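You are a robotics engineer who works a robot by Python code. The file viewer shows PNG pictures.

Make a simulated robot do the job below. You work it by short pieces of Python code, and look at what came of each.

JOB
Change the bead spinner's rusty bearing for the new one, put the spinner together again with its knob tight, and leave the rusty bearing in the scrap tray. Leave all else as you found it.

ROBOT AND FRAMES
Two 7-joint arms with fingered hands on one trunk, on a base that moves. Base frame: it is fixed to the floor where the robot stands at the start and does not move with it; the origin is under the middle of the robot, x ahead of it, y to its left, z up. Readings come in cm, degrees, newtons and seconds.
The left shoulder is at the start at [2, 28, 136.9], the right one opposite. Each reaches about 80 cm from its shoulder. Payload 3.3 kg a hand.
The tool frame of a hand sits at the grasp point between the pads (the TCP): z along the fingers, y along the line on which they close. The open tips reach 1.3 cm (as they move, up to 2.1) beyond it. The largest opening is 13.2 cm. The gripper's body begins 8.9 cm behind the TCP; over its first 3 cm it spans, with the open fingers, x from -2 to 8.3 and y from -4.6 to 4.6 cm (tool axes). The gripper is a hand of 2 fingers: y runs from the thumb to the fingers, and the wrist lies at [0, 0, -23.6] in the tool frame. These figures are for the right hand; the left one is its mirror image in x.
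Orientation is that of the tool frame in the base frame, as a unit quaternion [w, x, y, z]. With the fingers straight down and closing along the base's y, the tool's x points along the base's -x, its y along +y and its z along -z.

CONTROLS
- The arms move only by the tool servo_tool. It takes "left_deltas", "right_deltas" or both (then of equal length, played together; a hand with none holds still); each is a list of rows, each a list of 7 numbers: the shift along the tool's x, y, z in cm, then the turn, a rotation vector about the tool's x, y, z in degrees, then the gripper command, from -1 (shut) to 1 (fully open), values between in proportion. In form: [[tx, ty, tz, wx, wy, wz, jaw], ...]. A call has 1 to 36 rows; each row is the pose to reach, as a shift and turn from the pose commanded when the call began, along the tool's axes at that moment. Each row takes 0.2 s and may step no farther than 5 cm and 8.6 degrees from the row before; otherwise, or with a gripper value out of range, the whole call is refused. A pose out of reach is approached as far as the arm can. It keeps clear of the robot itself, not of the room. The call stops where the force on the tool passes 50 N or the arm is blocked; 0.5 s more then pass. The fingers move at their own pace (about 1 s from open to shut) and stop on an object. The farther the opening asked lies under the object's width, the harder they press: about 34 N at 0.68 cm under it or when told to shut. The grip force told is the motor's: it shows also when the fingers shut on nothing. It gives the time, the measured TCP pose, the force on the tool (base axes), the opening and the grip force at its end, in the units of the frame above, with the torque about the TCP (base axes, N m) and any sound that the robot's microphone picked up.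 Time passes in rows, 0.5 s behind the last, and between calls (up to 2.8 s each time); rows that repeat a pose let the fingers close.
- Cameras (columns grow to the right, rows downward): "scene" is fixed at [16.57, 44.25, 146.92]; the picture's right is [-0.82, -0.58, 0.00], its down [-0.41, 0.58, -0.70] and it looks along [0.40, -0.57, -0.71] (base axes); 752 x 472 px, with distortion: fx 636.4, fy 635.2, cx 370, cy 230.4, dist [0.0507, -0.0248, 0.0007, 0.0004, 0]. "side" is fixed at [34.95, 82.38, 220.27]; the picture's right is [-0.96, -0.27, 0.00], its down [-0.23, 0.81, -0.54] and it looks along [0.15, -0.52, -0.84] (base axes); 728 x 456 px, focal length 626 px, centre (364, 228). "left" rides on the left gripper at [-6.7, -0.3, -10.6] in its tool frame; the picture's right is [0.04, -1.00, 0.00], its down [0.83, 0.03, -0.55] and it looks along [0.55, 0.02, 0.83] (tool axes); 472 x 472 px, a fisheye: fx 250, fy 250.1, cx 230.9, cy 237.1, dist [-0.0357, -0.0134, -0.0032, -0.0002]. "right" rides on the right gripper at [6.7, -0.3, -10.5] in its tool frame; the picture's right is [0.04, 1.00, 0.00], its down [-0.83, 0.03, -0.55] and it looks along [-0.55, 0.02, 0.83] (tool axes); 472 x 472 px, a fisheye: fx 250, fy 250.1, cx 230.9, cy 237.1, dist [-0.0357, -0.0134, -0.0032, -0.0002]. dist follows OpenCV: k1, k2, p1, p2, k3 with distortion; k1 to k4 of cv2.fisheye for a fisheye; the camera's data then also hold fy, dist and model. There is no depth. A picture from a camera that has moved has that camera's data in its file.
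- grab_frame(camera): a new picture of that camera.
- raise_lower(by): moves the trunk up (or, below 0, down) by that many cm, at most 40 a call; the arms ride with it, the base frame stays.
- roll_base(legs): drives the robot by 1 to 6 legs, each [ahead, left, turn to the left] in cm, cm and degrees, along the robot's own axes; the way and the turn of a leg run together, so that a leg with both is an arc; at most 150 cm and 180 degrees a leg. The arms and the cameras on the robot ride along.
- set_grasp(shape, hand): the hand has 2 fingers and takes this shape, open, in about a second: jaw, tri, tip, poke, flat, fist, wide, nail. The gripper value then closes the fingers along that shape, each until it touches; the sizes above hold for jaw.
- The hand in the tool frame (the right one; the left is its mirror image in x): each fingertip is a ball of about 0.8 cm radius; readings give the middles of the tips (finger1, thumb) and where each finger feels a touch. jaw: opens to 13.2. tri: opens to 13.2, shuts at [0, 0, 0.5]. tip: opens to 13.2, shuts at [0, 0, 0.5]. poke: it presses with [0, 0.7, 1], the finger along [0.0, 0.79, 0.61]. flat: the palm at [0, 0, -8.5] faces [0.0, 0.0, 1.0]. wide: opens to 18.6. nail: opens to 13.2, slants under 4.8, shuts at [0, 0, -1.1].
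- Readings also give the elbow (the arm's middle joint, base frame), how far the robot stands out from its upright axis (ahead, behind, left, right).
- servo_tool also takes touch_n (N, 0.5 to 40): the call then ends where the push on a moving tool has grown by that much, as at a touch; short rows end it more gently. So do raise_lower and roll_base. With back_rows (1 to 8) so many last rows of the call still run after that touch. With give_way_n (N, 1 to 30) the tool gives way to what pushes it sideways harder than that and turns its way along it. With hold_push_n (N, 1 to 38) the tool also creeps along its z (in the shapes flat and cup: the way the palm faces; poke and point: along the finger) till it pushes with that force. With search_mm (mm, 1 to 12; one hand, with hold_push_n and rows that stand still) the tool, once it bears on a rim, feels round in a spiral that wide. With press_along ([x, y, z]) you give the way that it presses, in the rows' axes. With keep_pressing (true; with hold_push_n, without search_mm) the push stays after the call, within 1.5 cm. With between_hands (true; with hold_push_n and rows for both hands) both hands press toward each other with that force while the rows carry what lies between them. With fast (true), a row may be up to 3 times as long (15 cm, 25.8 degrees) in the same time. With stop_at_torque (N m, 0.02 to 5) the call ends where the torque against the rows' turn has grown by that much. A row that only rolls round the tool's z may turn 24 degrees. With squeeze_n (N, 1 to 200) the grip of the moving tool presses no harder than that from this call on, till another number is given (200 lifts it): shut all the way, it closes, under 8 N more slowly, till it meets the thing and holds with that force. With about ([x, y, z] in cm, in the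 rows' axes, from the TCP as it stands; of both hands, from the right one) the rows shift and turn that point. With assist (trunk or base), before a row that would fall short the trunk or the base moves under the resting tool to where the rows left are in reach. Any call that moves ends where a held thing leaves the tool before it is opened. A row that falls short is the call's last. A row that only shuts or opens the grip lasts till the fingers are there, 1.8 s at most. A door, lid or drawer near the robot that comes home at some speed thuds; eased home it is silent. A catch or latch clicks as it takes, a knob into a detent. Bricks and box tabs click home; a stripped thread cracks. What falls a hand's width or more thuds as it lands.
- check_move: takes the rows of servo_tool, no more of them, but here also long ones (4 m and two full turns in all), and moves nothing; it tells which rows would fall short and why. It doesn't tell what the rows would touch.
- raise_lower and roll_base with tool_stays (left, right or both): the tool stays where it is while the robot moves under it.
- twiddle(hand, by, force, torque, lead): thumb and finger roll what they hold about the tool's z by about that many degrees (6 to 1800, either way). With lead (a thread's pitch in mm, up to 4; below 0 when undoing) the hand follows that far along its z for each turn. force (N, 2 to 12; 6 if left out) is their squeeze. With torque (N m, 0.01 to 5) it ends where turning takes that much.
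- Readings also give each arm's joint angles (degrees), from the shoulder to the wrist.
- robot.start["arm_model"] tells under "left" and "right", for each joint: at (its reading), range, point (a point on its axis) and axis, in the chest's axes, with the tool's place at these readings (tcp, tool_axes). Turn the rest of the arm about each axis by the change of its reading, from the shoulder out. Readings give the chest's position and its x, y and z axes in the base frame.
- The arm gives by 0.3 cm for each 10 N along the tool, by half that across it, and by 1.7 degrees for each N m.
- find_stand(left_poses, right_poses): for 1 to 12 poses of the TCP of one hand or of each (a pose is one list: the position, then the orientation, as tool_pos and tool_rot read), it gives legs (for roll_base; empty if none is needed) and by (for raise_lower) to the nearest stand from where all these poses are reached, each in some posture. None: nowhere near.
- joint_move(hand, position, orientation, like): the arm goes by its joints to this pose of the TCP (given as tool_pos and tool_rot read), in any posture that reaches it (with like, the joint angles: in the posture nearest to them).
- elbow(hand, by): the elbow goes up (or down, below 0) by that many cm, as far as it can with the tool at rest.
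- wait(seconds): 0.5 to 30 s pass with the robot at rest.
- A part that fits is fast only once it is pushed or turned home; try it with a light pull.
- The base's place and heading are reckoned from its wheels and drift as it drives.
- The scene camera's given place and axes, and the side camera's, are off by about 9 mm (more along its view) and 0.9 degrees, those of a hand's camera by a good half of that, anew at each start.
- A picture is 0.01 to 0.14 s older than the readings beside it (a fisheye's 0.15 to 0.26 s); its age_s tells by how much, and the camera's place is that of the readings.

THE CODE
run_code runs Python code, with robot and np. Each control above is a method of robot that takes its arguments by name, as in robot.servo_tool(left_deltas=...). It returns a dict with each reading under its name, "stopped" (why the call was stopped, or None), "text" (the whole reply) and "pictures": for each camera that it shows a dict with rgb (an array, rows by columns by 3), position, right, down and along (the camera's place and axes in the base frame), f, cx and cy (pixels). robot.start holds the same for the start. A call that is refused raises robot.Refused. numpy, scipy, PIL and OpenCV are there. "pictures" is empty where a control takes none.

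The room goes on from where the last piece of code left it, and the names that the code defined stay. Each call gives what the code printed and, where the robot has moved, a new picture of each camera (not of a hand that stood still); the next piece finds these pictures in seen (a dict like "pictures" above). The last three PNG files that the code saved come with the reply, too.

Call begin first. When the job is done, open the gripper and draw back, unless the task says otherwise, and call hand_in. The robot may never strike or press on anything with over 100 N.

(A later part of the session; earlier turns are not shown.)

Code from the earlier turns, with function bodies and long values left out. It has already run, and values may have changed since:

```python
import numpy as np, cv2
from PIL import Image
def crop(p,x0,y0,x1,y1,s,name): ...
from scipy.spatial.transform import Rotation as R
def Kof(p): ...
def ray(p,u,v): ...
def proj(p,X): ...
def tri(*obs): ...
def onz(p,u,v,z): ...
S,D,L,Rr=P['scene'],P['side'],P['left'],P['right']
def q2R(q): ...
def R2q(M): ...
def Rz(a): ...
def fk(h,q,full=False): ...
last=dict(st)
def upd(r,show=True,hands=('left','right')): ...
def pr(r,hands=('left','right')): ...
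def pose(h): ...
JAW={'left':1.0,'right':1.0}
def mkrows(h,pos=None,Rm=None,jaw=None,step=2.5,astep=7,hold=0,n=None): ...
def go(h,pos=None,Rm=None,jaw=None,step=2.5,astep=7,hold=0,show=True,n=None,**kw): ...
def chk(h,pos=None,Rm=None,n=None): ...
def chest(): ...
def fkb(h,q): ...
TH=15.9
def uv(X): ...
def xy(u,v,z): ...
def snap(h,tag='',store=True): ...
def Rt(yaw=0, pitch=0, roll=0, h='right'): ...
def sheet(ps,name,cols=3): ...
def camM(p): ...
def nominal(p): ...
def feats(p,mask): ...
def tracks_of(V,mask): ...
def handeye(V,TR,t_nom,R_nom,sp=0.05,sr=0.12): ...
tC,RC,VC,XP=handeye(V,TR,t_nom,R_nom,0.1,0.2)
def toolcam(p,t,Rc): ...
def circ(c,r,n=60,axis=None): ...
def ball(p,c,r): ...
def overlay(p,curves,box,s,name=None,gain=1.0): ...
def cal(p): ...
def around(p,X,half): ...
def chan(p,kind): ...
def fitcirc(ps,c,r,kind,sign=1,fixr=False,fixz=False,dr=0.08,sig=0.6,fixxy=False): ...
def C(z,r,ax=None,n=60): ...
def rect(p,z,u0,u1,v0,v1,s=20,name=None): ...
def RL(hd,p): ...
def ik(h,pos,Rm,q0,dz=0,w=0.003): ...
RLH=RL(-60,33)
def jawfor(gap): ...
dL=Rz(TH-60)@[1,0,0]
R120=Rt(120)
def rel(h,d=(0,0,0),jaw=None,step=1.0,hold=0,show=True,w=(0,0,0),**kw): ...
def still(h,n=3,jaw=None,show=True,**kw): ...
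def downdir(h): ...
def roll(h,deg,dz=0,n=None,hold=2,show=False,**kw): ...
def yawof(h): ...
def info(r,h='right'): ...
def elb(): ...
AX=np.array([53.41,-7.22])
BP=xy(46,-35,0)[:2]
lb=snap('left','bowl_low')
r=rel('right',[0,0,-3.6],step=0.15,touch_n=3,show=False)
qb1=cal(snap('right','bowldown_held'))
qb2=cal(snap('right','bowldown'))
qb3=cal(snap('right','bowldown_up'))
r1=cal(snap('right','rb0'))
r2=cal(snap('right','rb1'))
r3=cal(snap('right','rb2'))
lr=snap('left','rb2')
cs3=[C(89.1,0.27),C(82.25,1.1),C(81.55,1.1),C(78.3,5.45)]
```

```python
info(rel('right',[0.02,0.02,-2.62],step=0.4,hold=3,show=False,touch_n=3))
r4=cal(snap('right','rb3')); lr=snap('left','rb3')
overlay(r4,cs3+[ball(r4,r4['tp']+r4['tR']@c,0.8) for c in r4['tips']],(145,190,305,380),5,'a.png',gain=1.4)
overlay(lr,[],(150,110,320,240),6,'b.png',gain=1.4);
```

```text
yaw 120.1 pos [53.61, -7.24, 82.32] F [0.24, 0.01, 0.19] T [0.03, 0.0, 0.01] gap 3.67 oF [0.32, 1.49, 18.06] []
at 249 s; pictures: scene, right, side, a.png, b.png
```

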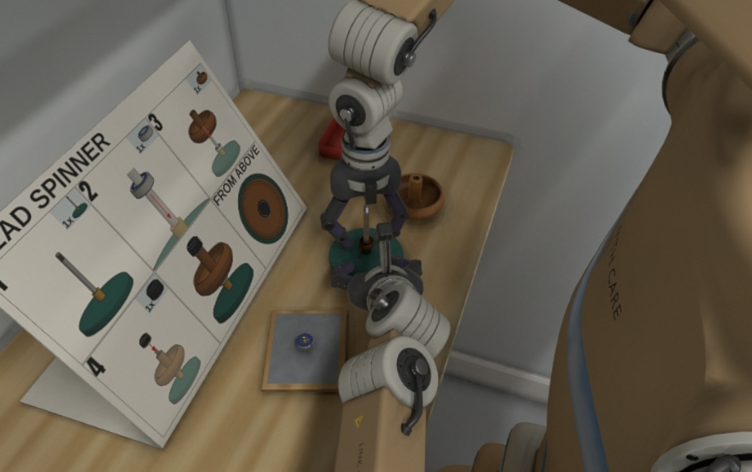

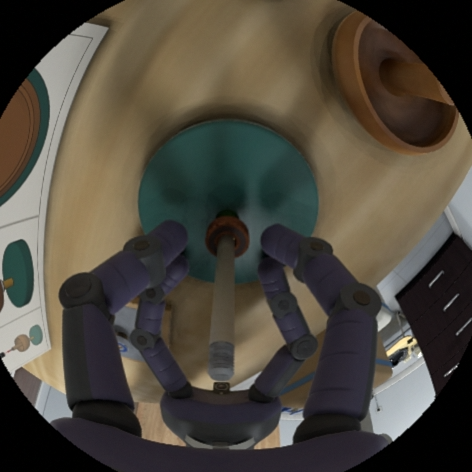

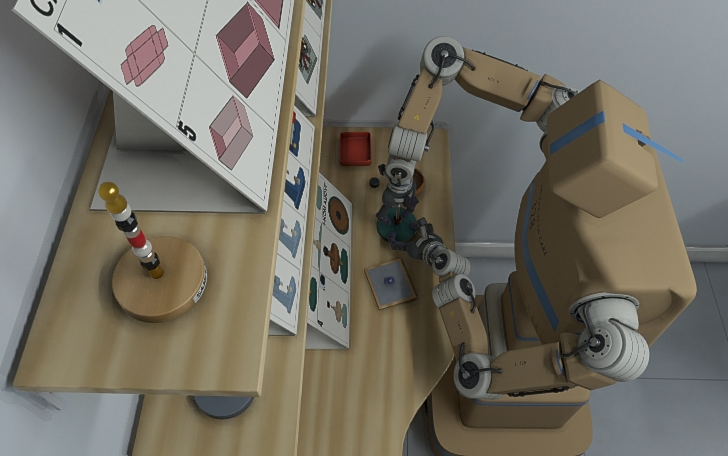

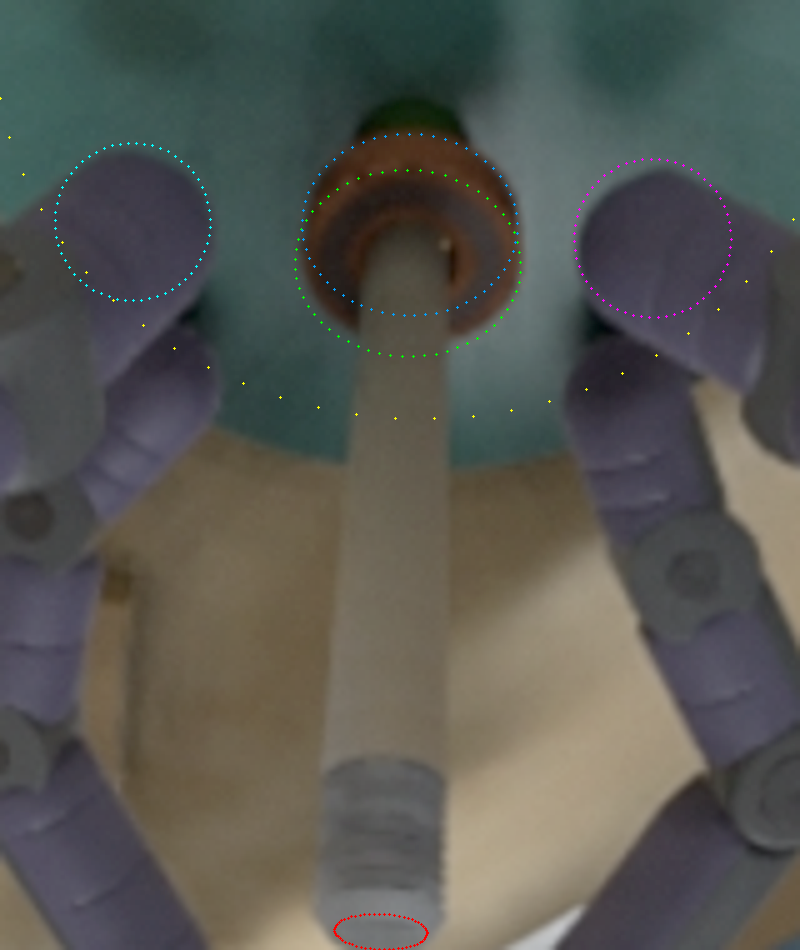

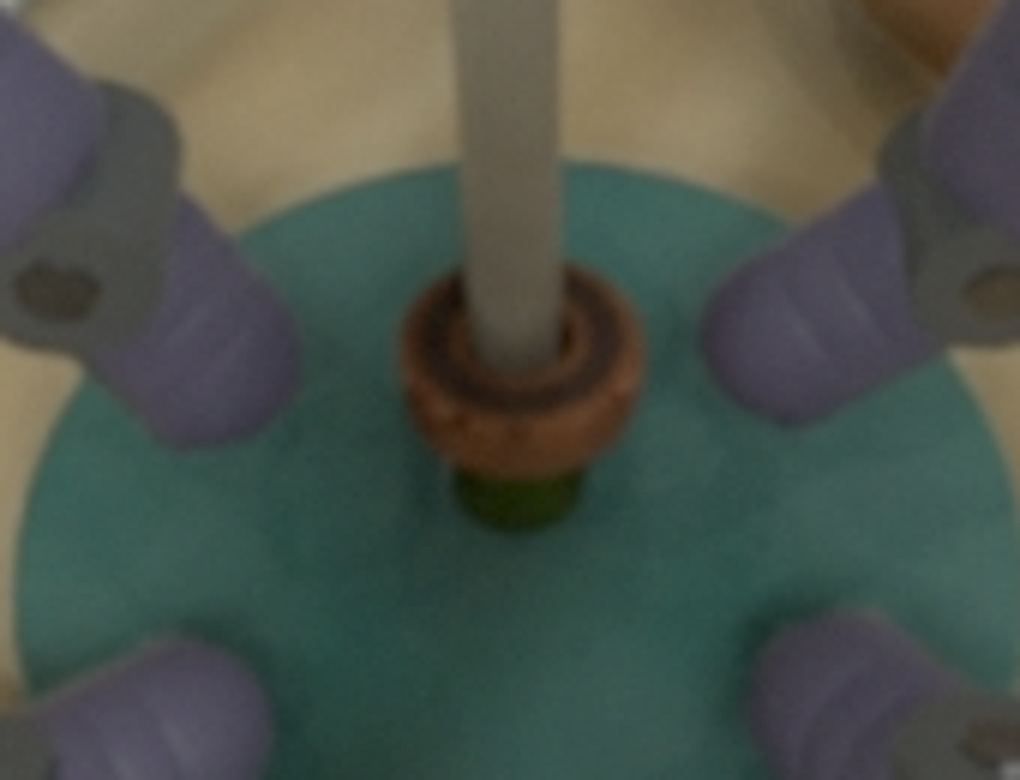

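```python
def trel(h,d,hold=2,n=1,show=False,jaw=None,**kw):
    if jaw is not None: JAW[h]=jaw
    rows=[[*[float(x)*(i+1)/n for x in d],0,0,0,JAW[h]] for i in range(n)]; rows+=[rows[-1]]*hold
    return upd(robot.servo_tool(**{h+'_deltas':rows},**kw),show,(h,))
info(trel('right',[-0.11,0.1,0.1]))
info(still('right',6,jaw=-1,squeeze_n=18,show=False)); print(last['right_fingertips'],last.get('right_touch'))
r5=cal(snap('right','rustheld')); l5=snap('left','rustheld'); RUSTPOSE=pose('right')
info(rel('right',[0,0,0.8],step=0.15,hold=2,show=False,touch_n=8))
r6=cal(snap('right','rust1')); l6=snap('left','rust1')
Image.fromarray(np.hstack([overlay(p,[],(165,190,285,300),6,gain=1.5) for p in(r5,r6)])).save('a.png')
Image.fromarray(np.hstack([overlay(p,[],(175,110,295,220),6,gain=1.5) for p in(l5,l6)])).save('b.png')
```

```text
yaw 120.1 pos [53.32, -7.27, 82.15] F [0.06, -0.12, -0.05] T [0.01, -0.01, 0.0] gap 3.67 oF [0.41, 1.51, 18.17] []
yaw 120.1 pos [53.33, -7.26, 82.14] F [0.37, 0.26, -0.07] T [0.02, -0.01, 0.0] gap 1.82 oF [0.29, 1.25, 18.24] []
[[0.09, 1.53, 0.34], [-0.03, -1.61, 0.35]] [[0.0, 1.06, 0.41], [0.0, -1.15, 0.38]]
yaw 120.0 pos [53.24, -7.2, 83.02] F [3.56, 0.94, -1.4] T [0.0, -0.03, -0.02] gap 1.82 oF [-0.19, 1.65, 18.45] []
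at 254 s; pictures: scene, right, side, a.png, b.png
```

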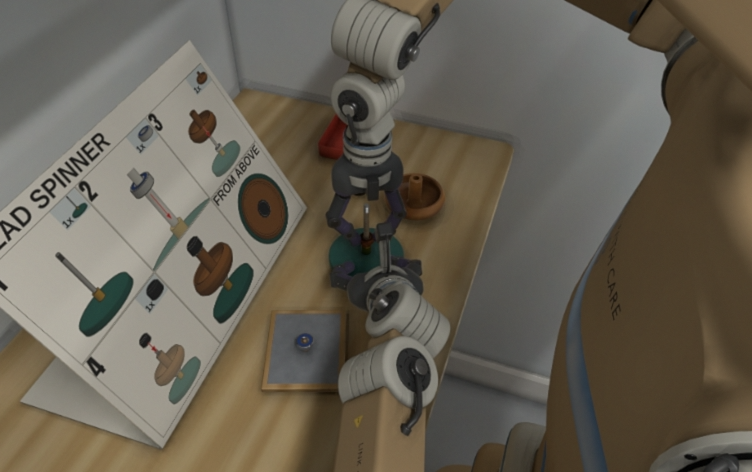

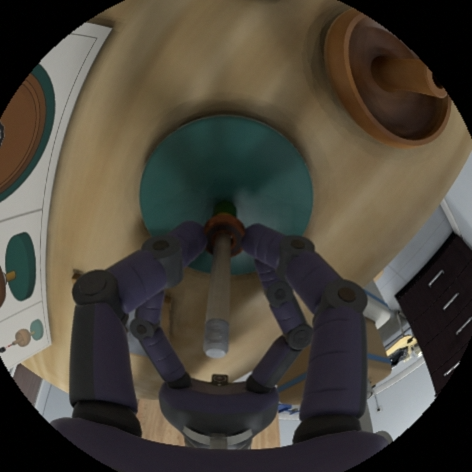

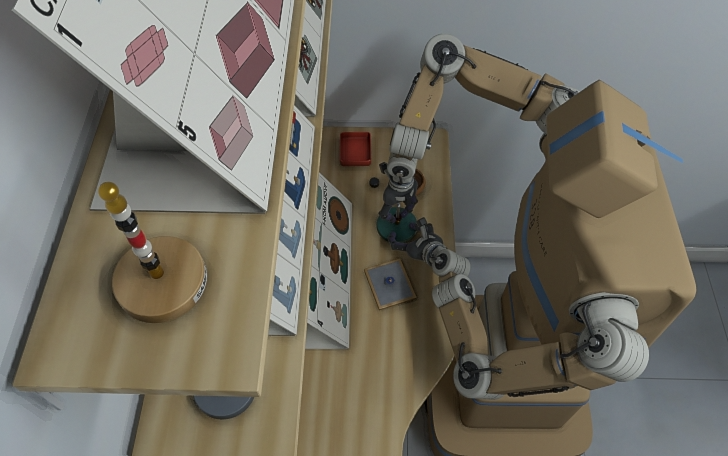

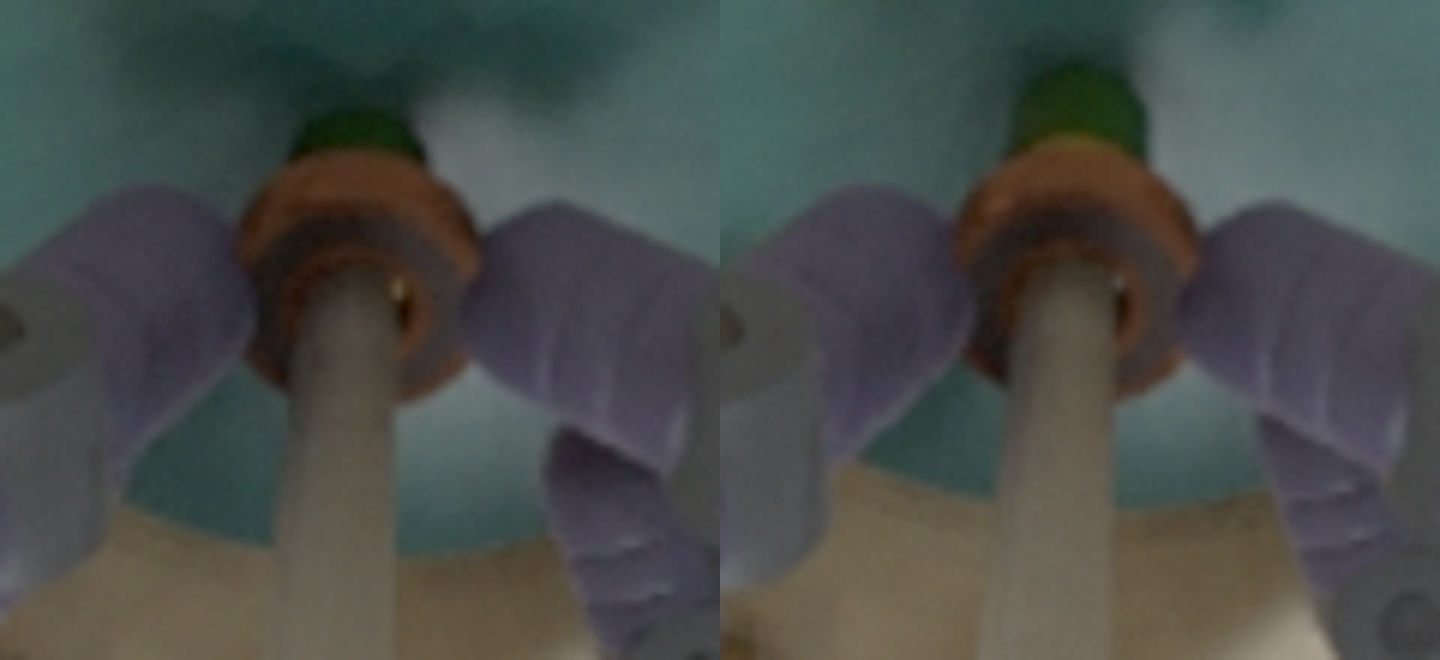

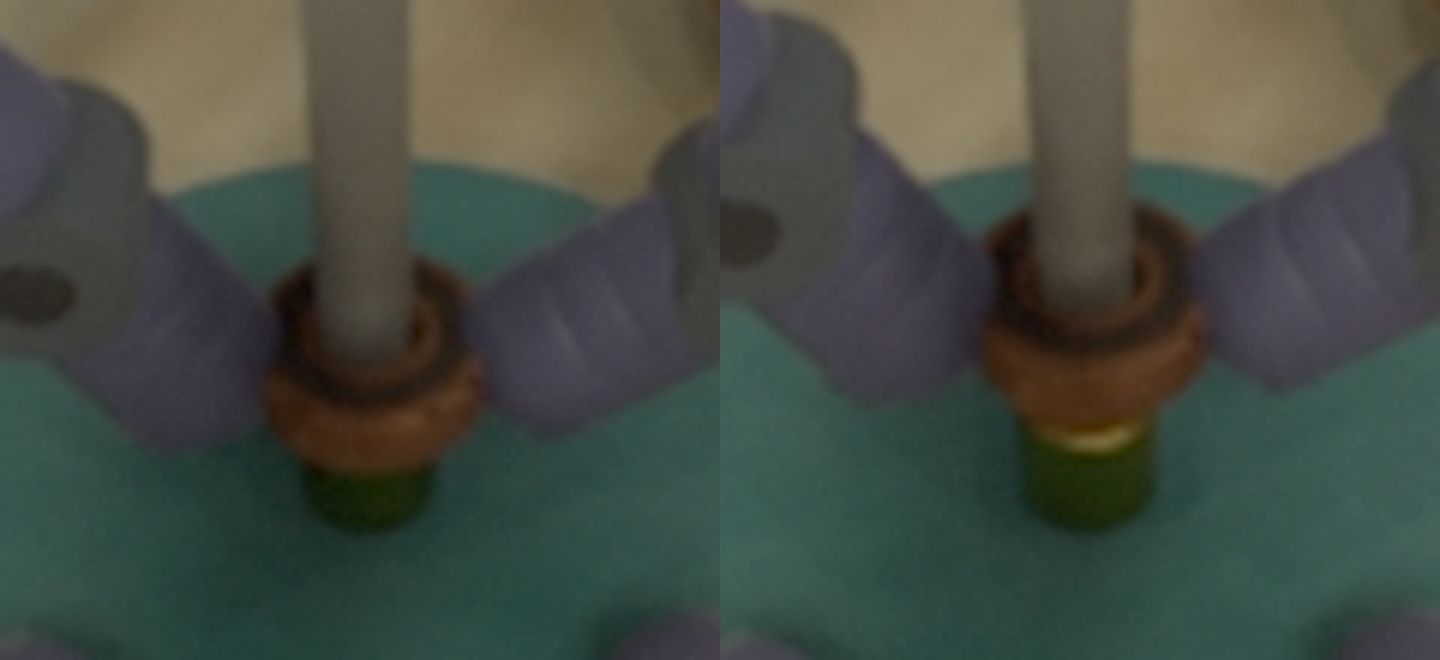

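```python
def mf(h='right'): return np.array(last.get(h+'_mean force',last[h+'_force']))
r=rel('right',[0.09,0.03,0],hold=2,show=False); info(r)
trace=[]
for i in range(8):
    F=np.array(r['right_mean force']) if 'right_mean force' in r else np.array(r['right_force'])
    cor=np.clip(np.where(np.abs(F[:2])>0.7,F[:2]*0.03,0),-0.1,0.1)
    r=rel('right',[cor[0],cor[1],1.05],step=0.25,hold=2,show=False,touch_n=7); info(r)
    trace.append((cal(snap('right','rustup%d'%i)),snap('left','rustup%d'%i)))
    if r['stopped']: break
Image.fromarray(np.hstack([overlay(t[0],[],(175,180,275,320),4.5,gain=1.5) for t in trace[-3:]])).save('a.png')
Image.fromarray(np.hstack([overlay(t[1],[],(170,0,290,110),4,gain=1.5) for t in trace[-3:]])).save('b.png')
```

```text
yaw 120.1 pos [53.28, -7.22, 83.0] F [1.73, 1.26, 0.04] T [0.01, -0.02, 0.0] gap 1.82 oF [0.57, 1.17, 17.96] []
yaw 120.1 pos [53.4, -7.16, 84.12] F [-1.39, -0.5, -0.85] T [0.02, -0.01, 0.0] gap 1.81 oF [0.26, 2.15, 18.21] []
yaw 120.1 pos [53.47, -7.04, 85.01] F [-0.19, -0.38, -0.03] T [0.02, 0.0, 0.0] gap 1.82 oF [0.31, 0.69, 18.44] []
yaw 120.1 pos [53.46, -7.14, 86.34] F [0.21, 0.35, 0.1] T [-0.04, 0.01, 0.02] gap 1.82 oF [0.46, 1.47, 18.74] []
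yaw 120.1 pos [53.43, -7.15, 87.17] F [0.47, -0.12, 0.44] T [-0.01, 0.01, -0.02] gap 1.82 oF [0.52, 1.53, 18.34] []
yaw 120.1 pos [53.35, -7.22, 88.16] F [0.41, 1.44, -0.45] T [0.03, 0.01, 0.03] gap 1.82 oF [0.56, 1.07, 18.07] []
yaw 120.1 pos [53.27, -7.09, 89.24] F [0.77, 2.21, -0.93] T [0.02, 0.02, 0.0] gap 1.82 oF [1.11, 0.85, 18.26] []
yaw 120.1 pos [53.35, -7.19, 90.26] F [0.08, -0.02, 0.03] T [0.02, -0.03, -0.06] gap 1.82 oF [0.4, 1.44, 18.6] []
yaw 120.1 pos [53.2, -7.13, 91.33] F [-0.11, 0.06, -0.42] T [-0.03, -0.01, -0.02] gap 1.82 oF [0.28, 1.2, 18.87] []
at 268 s; pictures: scene, right, side, a.png, b.png
```

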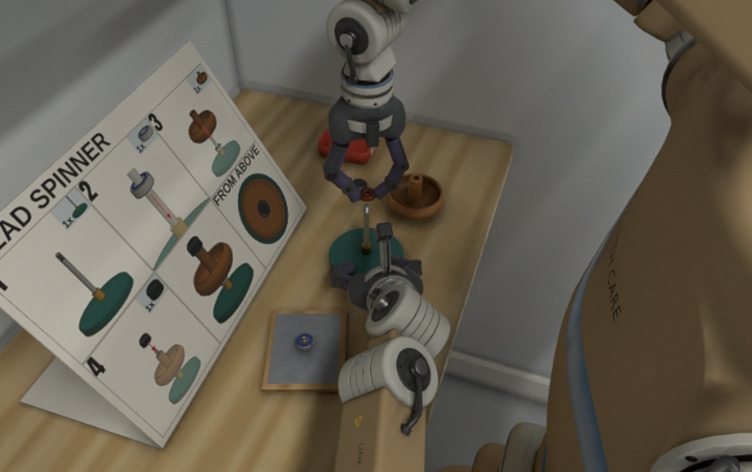

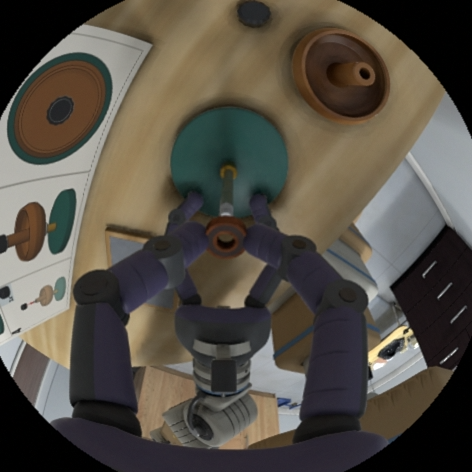

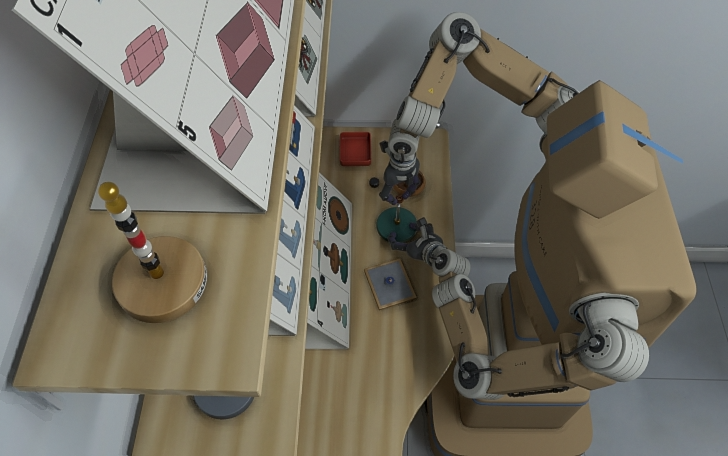

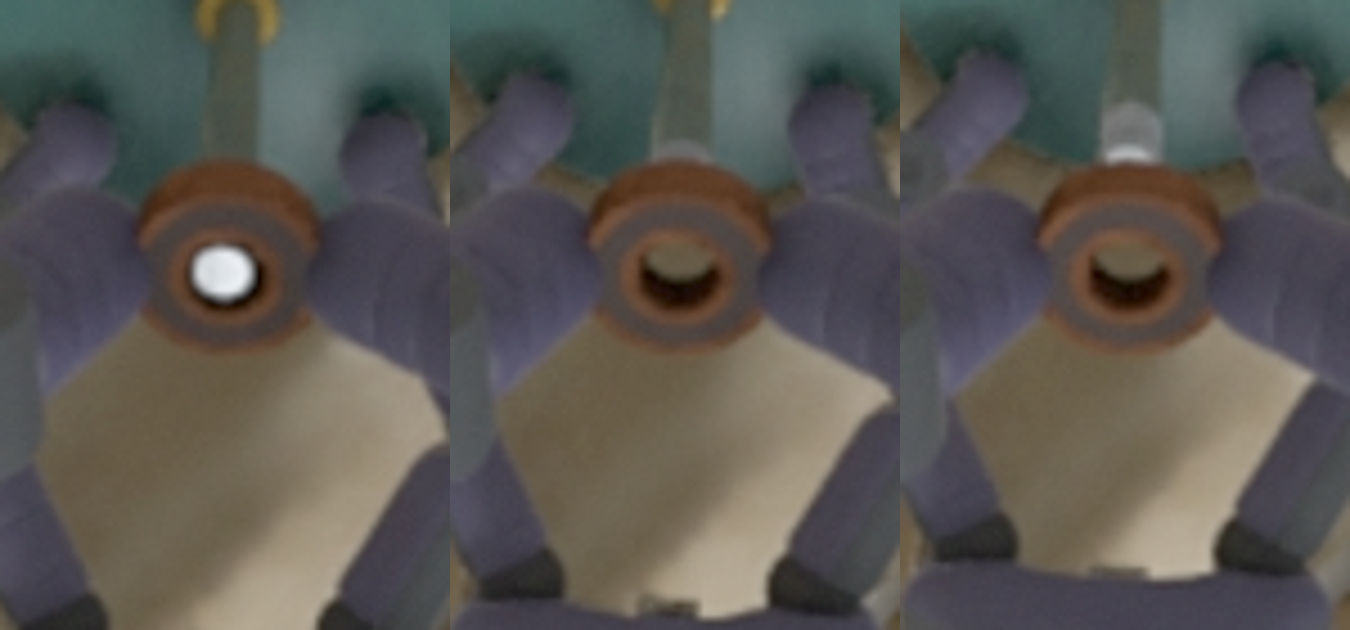

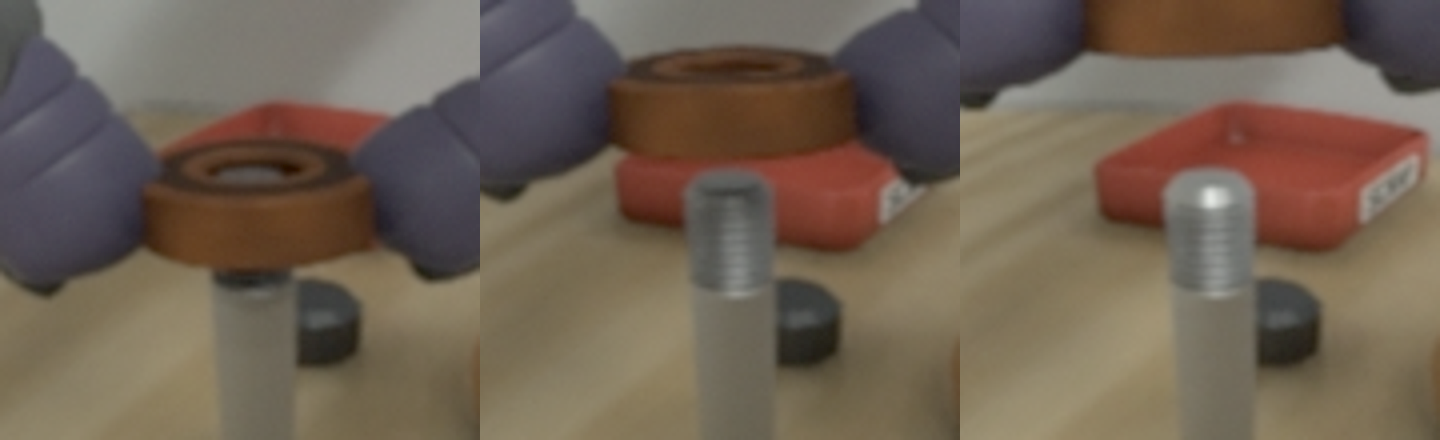

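```python
def sq(u0,u1,v0,v1,z,n=25):
    t=np.linspace(0,1,n); P_=[]
    for a,b in(((u0,v0),(u1,v0)),((u1,v0),(u1,v1)),((u1,v1),(u0,v1)),((u0,v1),(u0,v0))):
        P_+=[xy(a[0]+(b[0]-a[0])*s,a[1]+(b[1]-a[1])*s,z) for s in t]
    return np.array(P_)
ims=[rect(p,80.4,52,70,-56,-37,22) for p in(VC[4],VC[5],VC[9])]
Image.fromarray(np.hstack(ims)).save('a.png')
for z in(105,110,115,120,125,130):
    print(z,proj(S,np.array([xy(65,v,z) for v in(-55,-30,-10,10)])).round(0).tolist())
def Rlean(yaw,ang):
    ax=Rz(TH+yaw)@[0,1,0]
    return R.from_rotvec(ax*ang,degrees=True).as_matrix()@Rt(yaw)
RS=Rlean(135,20); print(uv(RS[:,2]))
print(ik('right',xy(60.5,-46,80.2),RS,np.array(last['right_joint angles'])))
chk('right',xy(60.5,-46,88),RS,n=20)
```

```text
105 [[343.0, -39.0], [275.0, 38.0], [197.0, 124.0], [81.0, 250.0]]
110 [[342.0, -73.0], [271.0, 1.0], [187.0, 85.0], [62.0, 210.0]]
115 [[341.0, -109.0], [266.0, -40.0], [177.0, 41.0], [39.0, 163.0]]
120 [[340.0, -149.0], [260.0, -85.0], [165.0, -9.0], [13.0, 109.0]]
125 [[339.0, -192.0], [254.0, -135.0], [151.0, -65.0], [-18.0, 45.0]]
130 [[337.0, -239.0], [248.0, -190.0], [135.0, -130.0], [-55.0, -30.0]]
[ 0.24 -0.24 -0.94]
(array([ 109.,   36., -146.,   80.,  -47.,    1.,  -89.]), np.float64(0.0), array([ 38., -44., 121.]), np.float64(1.0))
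every row is in reach
right fingertips at the last pose, as now bent (base frame): [[70.3, -29.1, 87.6], [71.8, -26.3, 87.6]]
at 268 s; pictures: scene, side, a.png
```

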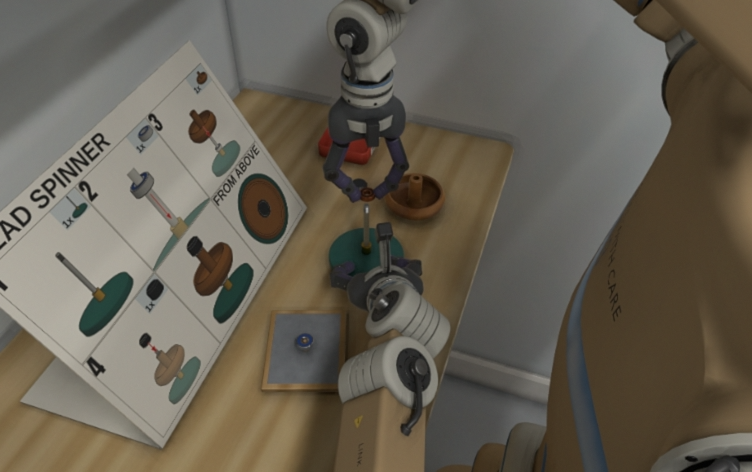

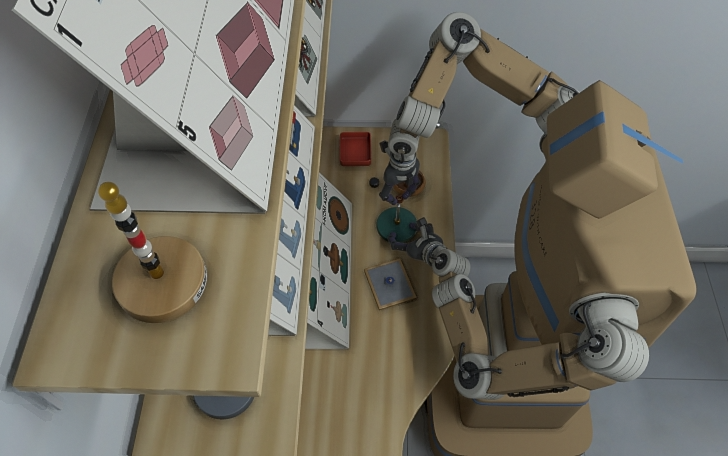

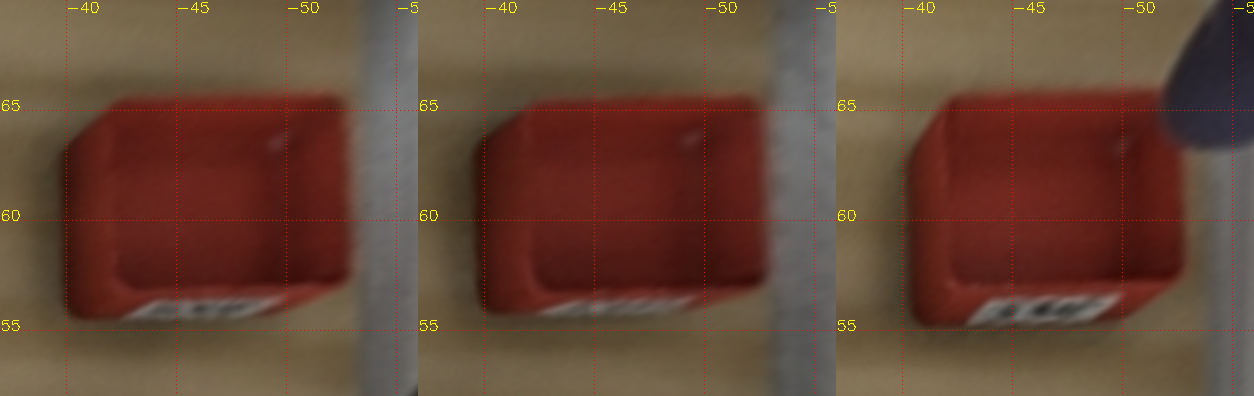

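```python
info(go('right',xy(53,-30,92),Rlean(125,7),step=1.5,show=False)); print(elb())
info(go('right',xy(58,-40,90),Rlean(133,16),step=1.5,show=False)); print(elb())
assert elb()[1]>-48.5
info(go('right',xy(61,-47,85),RS,step=1.2,hold=2,show=False,touch_n=5)); print(elb(),last['right_joint angles'])
q=cal(snap('right','scrap0'))
overlay(q,[sq(56.8,65.7,-53,-42,80.4),circ(xy(61,-47,78.5),1.1)],(100,80,360,340),4,'a.png',gain=1.3);
```

```text
yaw 125.1 pos [59.46, -14.31, 92.0] F [0.0, 0.4, 0.0] T [-0.02, -0.03, 0.03] gap 1.82 oF [0.0, 1.5, 18.5] []
[ 37.  -40.9 128.3]
yaw 132.7 pos [66.58, -22.53, 90.06] F [-0.6, -0.6, -0.2] T [0.02, -0.03, 0.01] gap 1.82 oF [0.4, 2.9, 18.9] []
[ 35.6 -44.3 125.8]
yaw 135.2 pos [71.63, -28.54, 84.91] F [0.17, 0.79, -0.47] T [0.0, -0.01, -0.01] gap 1.82 oF [-0.67, 2.17, 18.32] []
[ 36.  -46.5 120.5] [107.2, 43.8, -124.7, 78.1, -64.8, -4.0, -100.7]
at 276 s; pictures: scene, right, side, a.png
```

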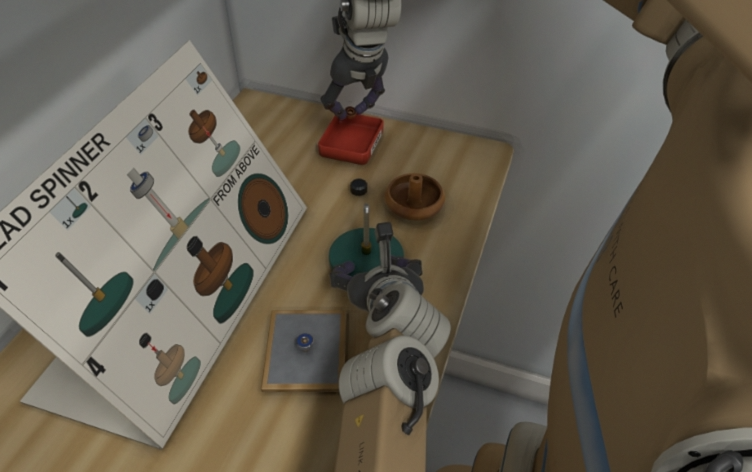

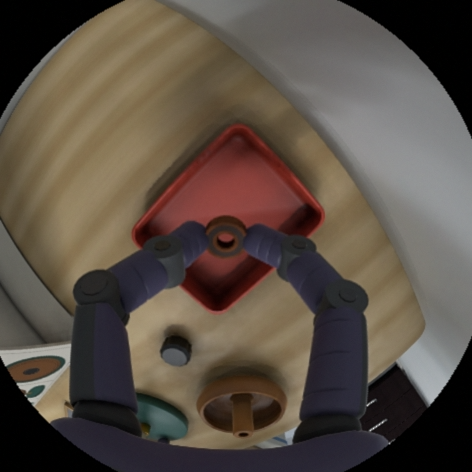

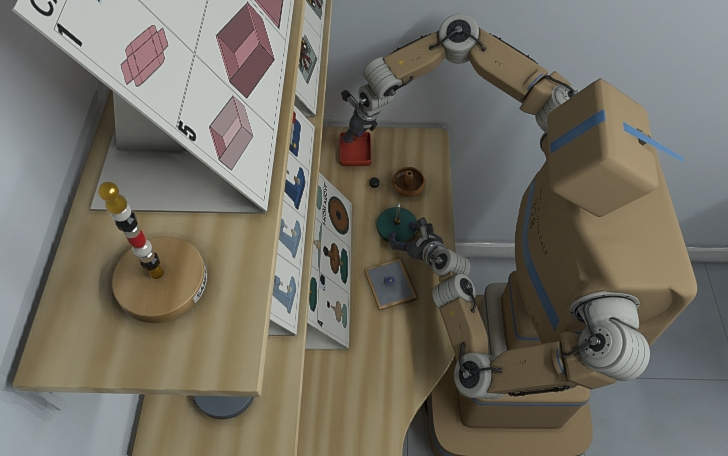

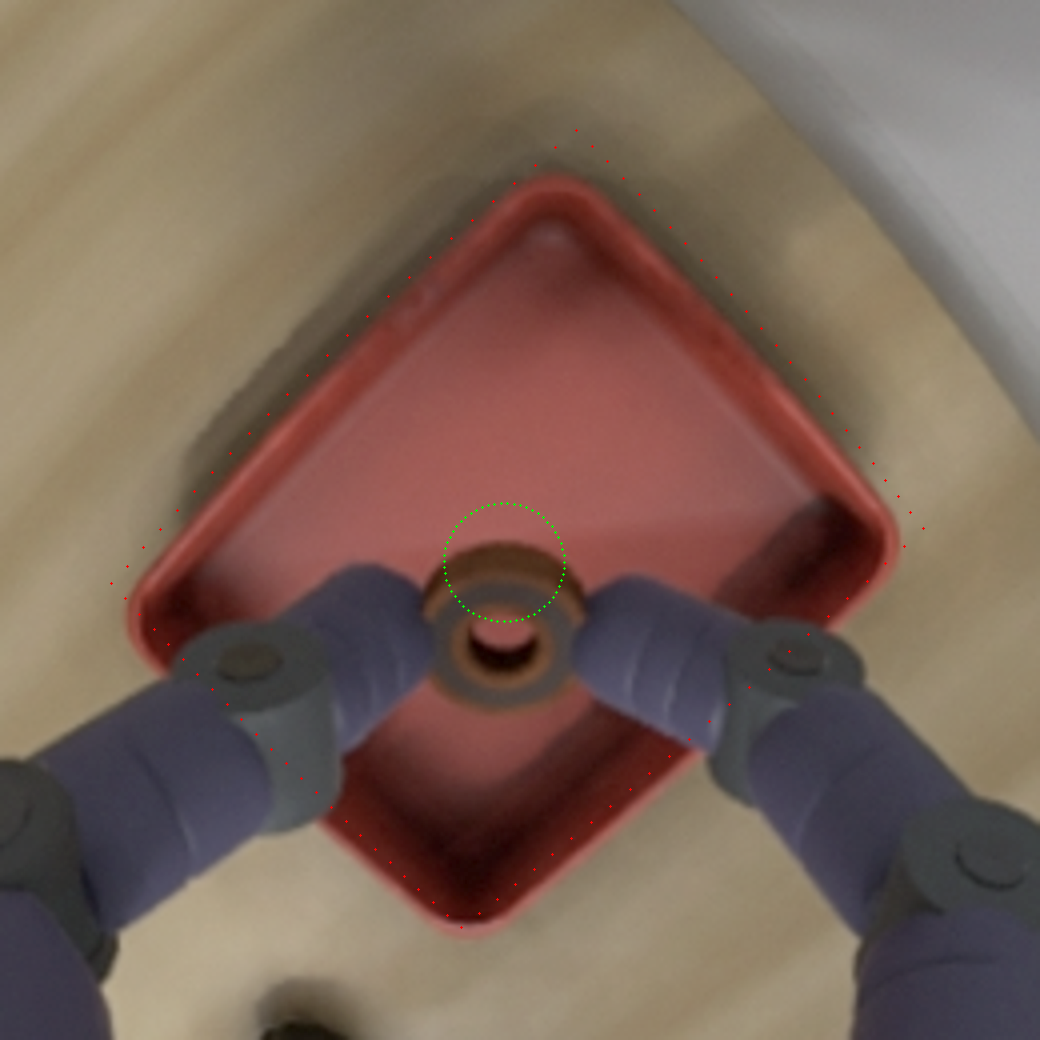

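```python
info(go('right',xy(60.9,-46.8,81.2),RS,step=0.8,hold=1,show=False,touch_n=3)); print(elb())
r=rel('right',[0,0,-1.9],step=0.12,touch_n=2.5,show=False); info(r); print(last.get('right_touch'),elb())
info(rel('right',[0,0,0.08],hold=1,show=False))
info(still('right',5,jaw=jawfor(3.1),show=False))
q0=cal(snap('right','scrap1'))
info(rel('right',Rz(TH)@[-0.8,0.8,6],step=0.8,hold=2,show=False)); print(elb())
q1=cal(snap('right','scrap2'))
Image.fromarray(np.hstack([overlay(p,[],(100,100,360,340),2.6,gain=1.3) for p in(q0,q1)])).save('a.png')
```

```text
yaw 135.0 pos [71.27, -28.35, 81.23] F [0.1, -0.2, -0.3] T [0.04, 0.0, -0.04] gap 1.82 oF [-0.2, 2.2, 16.2] []
[ 36.  -46.8 117.8]
yaw 135.0 pos [71.4, -28.3, 79.82] F [-0.3, -0.3, -0.2] T [-0.03, 0.0, 0.01] gap 1.81 oF [0.0, 1.8, 16.7] ["stopped in row 14 (right hand): the force on the tool changed by as much as was asked; the commanded pose now lies on the row's line, as far along as the tool got"]
[[-0.05, 1.2, 0.46], [0.03, -0.97, 0.44]] [ 36.2 -46.7 116.8]
yaw 135.0 pos [71.4, -28.3, 79.92] F [-0.1, -0.7, 0.2] T [0.01, -0.02, -0.01] gap 1.81 oF [-0.4, 2.4, 16.6] []
yaw 135.0 pos [71.4, -28.3, 79.93] F [0.0, 0.14, -0.07] T [0.02, 0.03, -0.01] gap 3.15 oF [0.05, 1.83, 17.15] []
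yaw 135.0 pos [70.31, -27.84, 86.07] F [-0.27, 0.04, -0.31] T [0.0, 0.03, -0.01] gap 3.15 oF [-0.02, 1.48, 17.11] []
[ 35.2 -47.6 120.1]
at 286 s; pictures: scene, right, side, a.png
```

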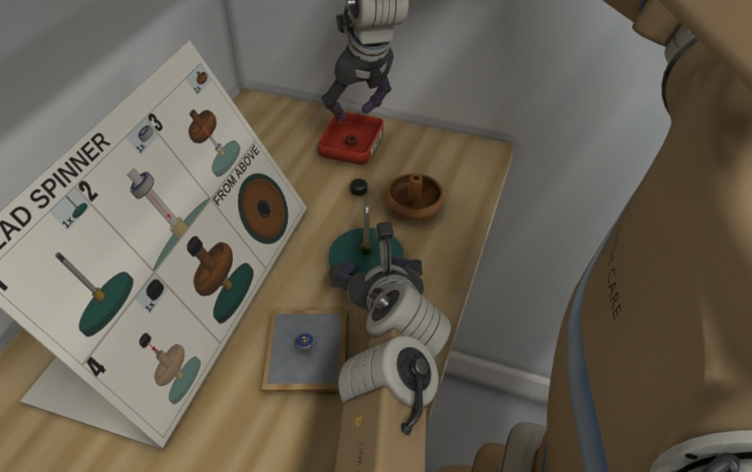

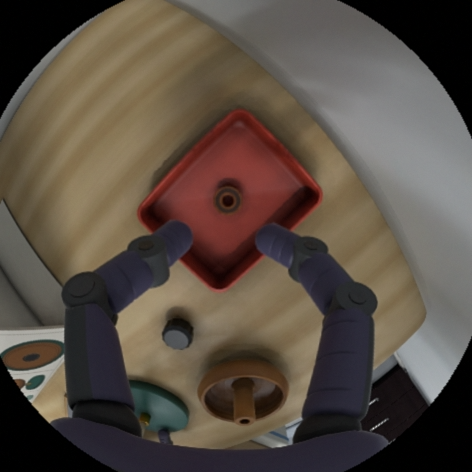

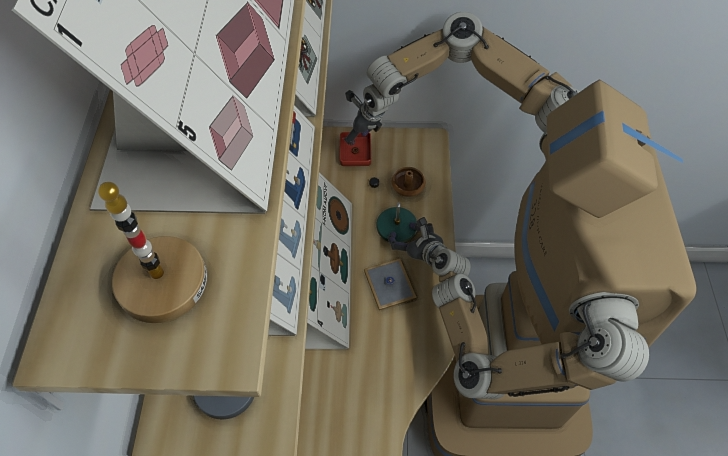

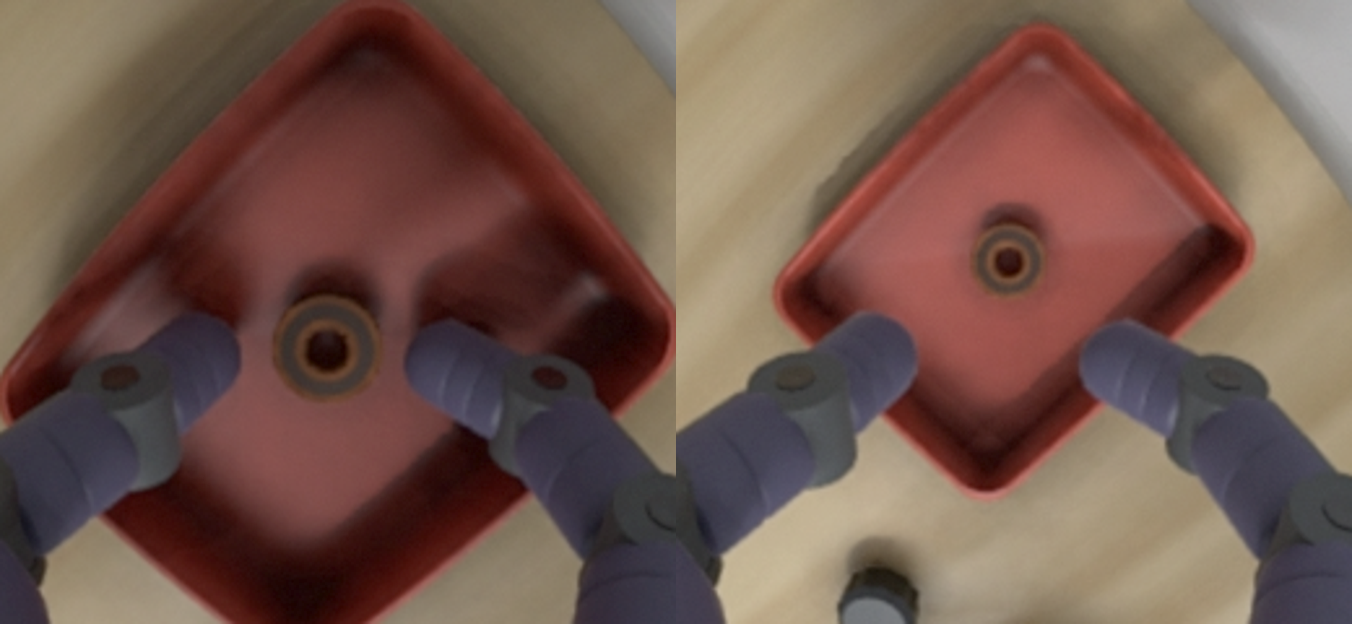

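```python
info(go('right',xy(56,-38,93),Rlean(130,12),step=1.8,show=False)); print(elb())
info(go('right',xy(52,-24,96),R120,step=2,show=False)); print(elb())
LHOLD=pose('left')
info(rel('left',[0,0,1.2],step=0.3,hold=1,show=False),'left')
info(go('left',np.array([*AX,83])-9*dL,RLH,step=1.2,hold=1,show=False),'left')
chk('left',xy(38,-3,84),RL(-68,33),n=8)
print(ik('left',xy(38,-3,84),RL(-68,33),np.array(last['left_joint angles'])))
```

```text
yaw 130.2 pos [64.4, -21.08, 92.55] F [-0.3, -0.2, -0.8] T [0.01, -0.02, 0.02] gap 3.14 oF [-0.4, 1.6, 17.0] []
[ 35.6 -44.1 127.1]
yaw 119.8 pos [56.5, -8.94, 96.2] F [0.0, -0.4, 0.6] T [-0.02, 0.01, 0.0] gap 3.14 oF [1.1, 1.9, 18.3] []
[ 36.6 -38.7 130.3]
yaw -60.1 pos [50.84, -4.58, 80.84] F [0.6, 0.6, -0.4] T [0.01, -0.02, -0.02] gap 4.26 oF [-0.3, -0.5, -1.1] []
yaw -60.1 pos [47.01, -1.17, 83.1] F [-0.3, 0.6, -0.2] T [-0.01, -0.01, 0.02] gap 4.44 oF [0.4, -0.7, 0.4] []
every row is in reach
left fingertips at the last pose, as now bent (base frame): [[39.9, 9.1, 83.7], [35.1, 5.3, 83.7]]
(array([ 40.,  34., -79., 131., -21., -44., 147.]), np.float64(0.0), array([30., 42., 96.]), np.float64(13.0))
at 293 s; pictures: scene, right, left, side
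```

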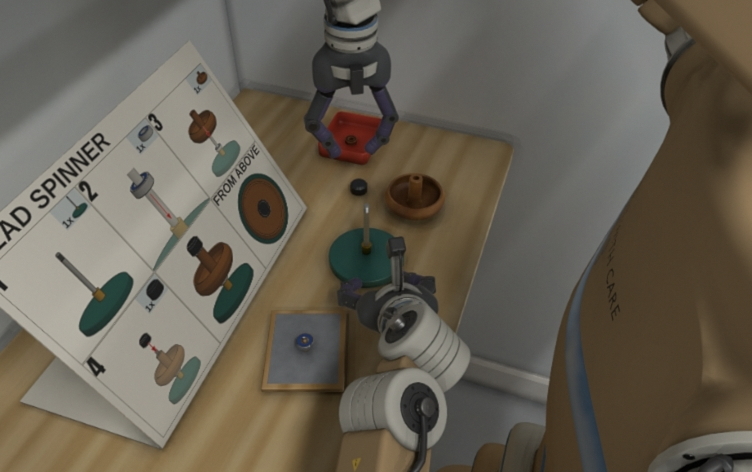

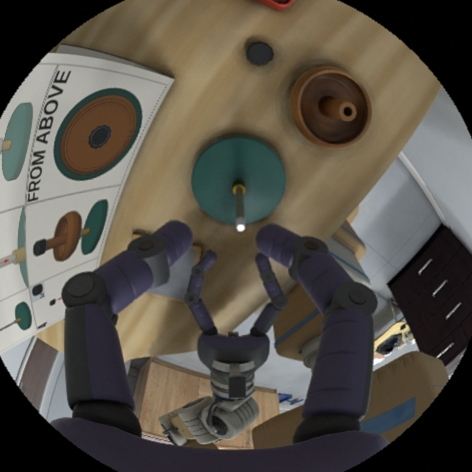

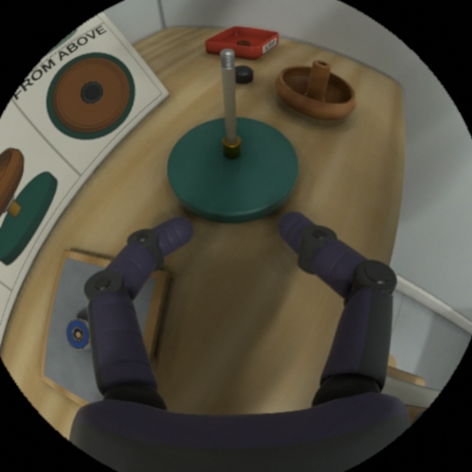

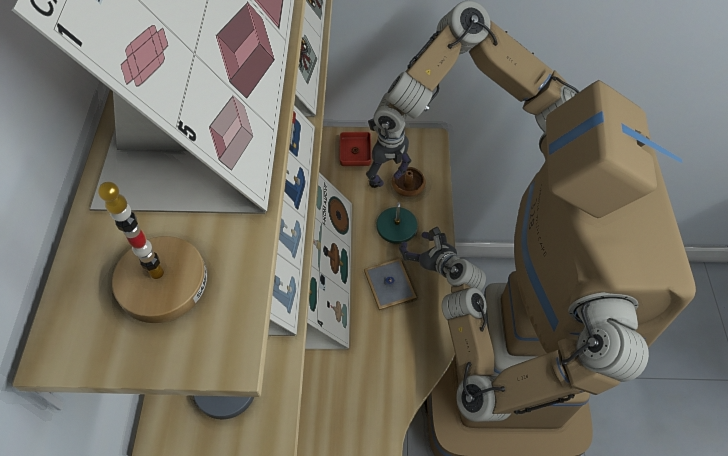

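```python
info(go('left',xy(38,-3,84),RL(-68,33),step=1.5,hold=1,show=False),'left')
NB=np.array([50.47,10.15])
nb=[]
for yaw,z in((120,90),(180,87),(180,84.5),(120,84.5)):
    r=go('right',[*NB,z],Rt(yaw),step=1.5,hold=3,show=False,**({'touch_n':5} if z<88 else {})); info(r); print(elb(),last['right_joint angles'])
    if r['stopped']: break
    nb.append(cal(snap('right','nb')))
    print(fitcirc(nb[-1:],[*NB,80.7],0.95,'blue',fixz=True))
c,rr,_=fitcirc(nb,[*NB,80.7],0.95,'blue'); print(c,rr)
Image.fromarray(np.hstack([overlay(p,[circ(c,rr)],around(p,c,30),6,gain=1.3) for p in nb])).save('a.png')
```

```text
yaw -67.8 pos [37.41, 7.56, 83.98] F [-0.1, 0.0, 0.6] T [-0.02, 0.02, 0.0] gap 4.45 oF [0.4, -0.6, -0.1] []
yaw 119.8 pos [50.35, 10.08, 90.13] F [0.1, 0.19, -0.02] T [-0.05, -0.03, -0.01] gap 3.14 oF [0.01, -0.06, -0.1] []
[ 40.9 -22.  126. ] [114.5, -7.2, -114.8, 78.6, -66.9, 27.0, -33.2]
(array([50.484, 10.179, 80.7  ]), 0.882, np.float64(0.142))
yaw -179.8 pos [50.47, 10.08, 86.96] F [-0.07, -0.19, 0.07] T [0.01, -0.03, 0.01] gap 3.14 oF [-0.23, 0.02, 0.13] []
[ 40.  -20.8 125.9] [116.2, -10.0, -125.3, 80.6, -54.1, 29.3, -87.5]
(array([50.456, 10.237, 80.7  ]), 0.871, np.float64(0.1787))
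yaw -179.9 pos [50.44, 10.26, 84.53] F [0.26, 0.03, -0.27] T [0.0, 0.0, -0.01] gap 3.14 oF [-0.18, 0.1, 0.05] []
[ 40.8 -20.8 123.8] [111.1, -10.2, -124.8, 79.0, -55.3, 24.8, -88.8]
(array([50.52 , 10.272, 80.7  ]), 0.872, np.float64(0.2027))
yaw 119.7 pos [50.53, 10.2, 84.51] F [-0.08, 0.04, 0.2] T [-0.03, -0.04, -0.02] gap 3.14 oF [0.43, -0.11, -0.36] []
[ 42.1 -22.  120.9] [104.2, -7.3, -113.4, 74.6, -68.7, 17.9, -36.7]
(array([50.46 , 10.363, 80.7  ]), 0.87, np.float64(0.1916))
[50.527 10.264 80.829] 0.872
at 307 s; pictures: scene, right, left, side, a.png
```

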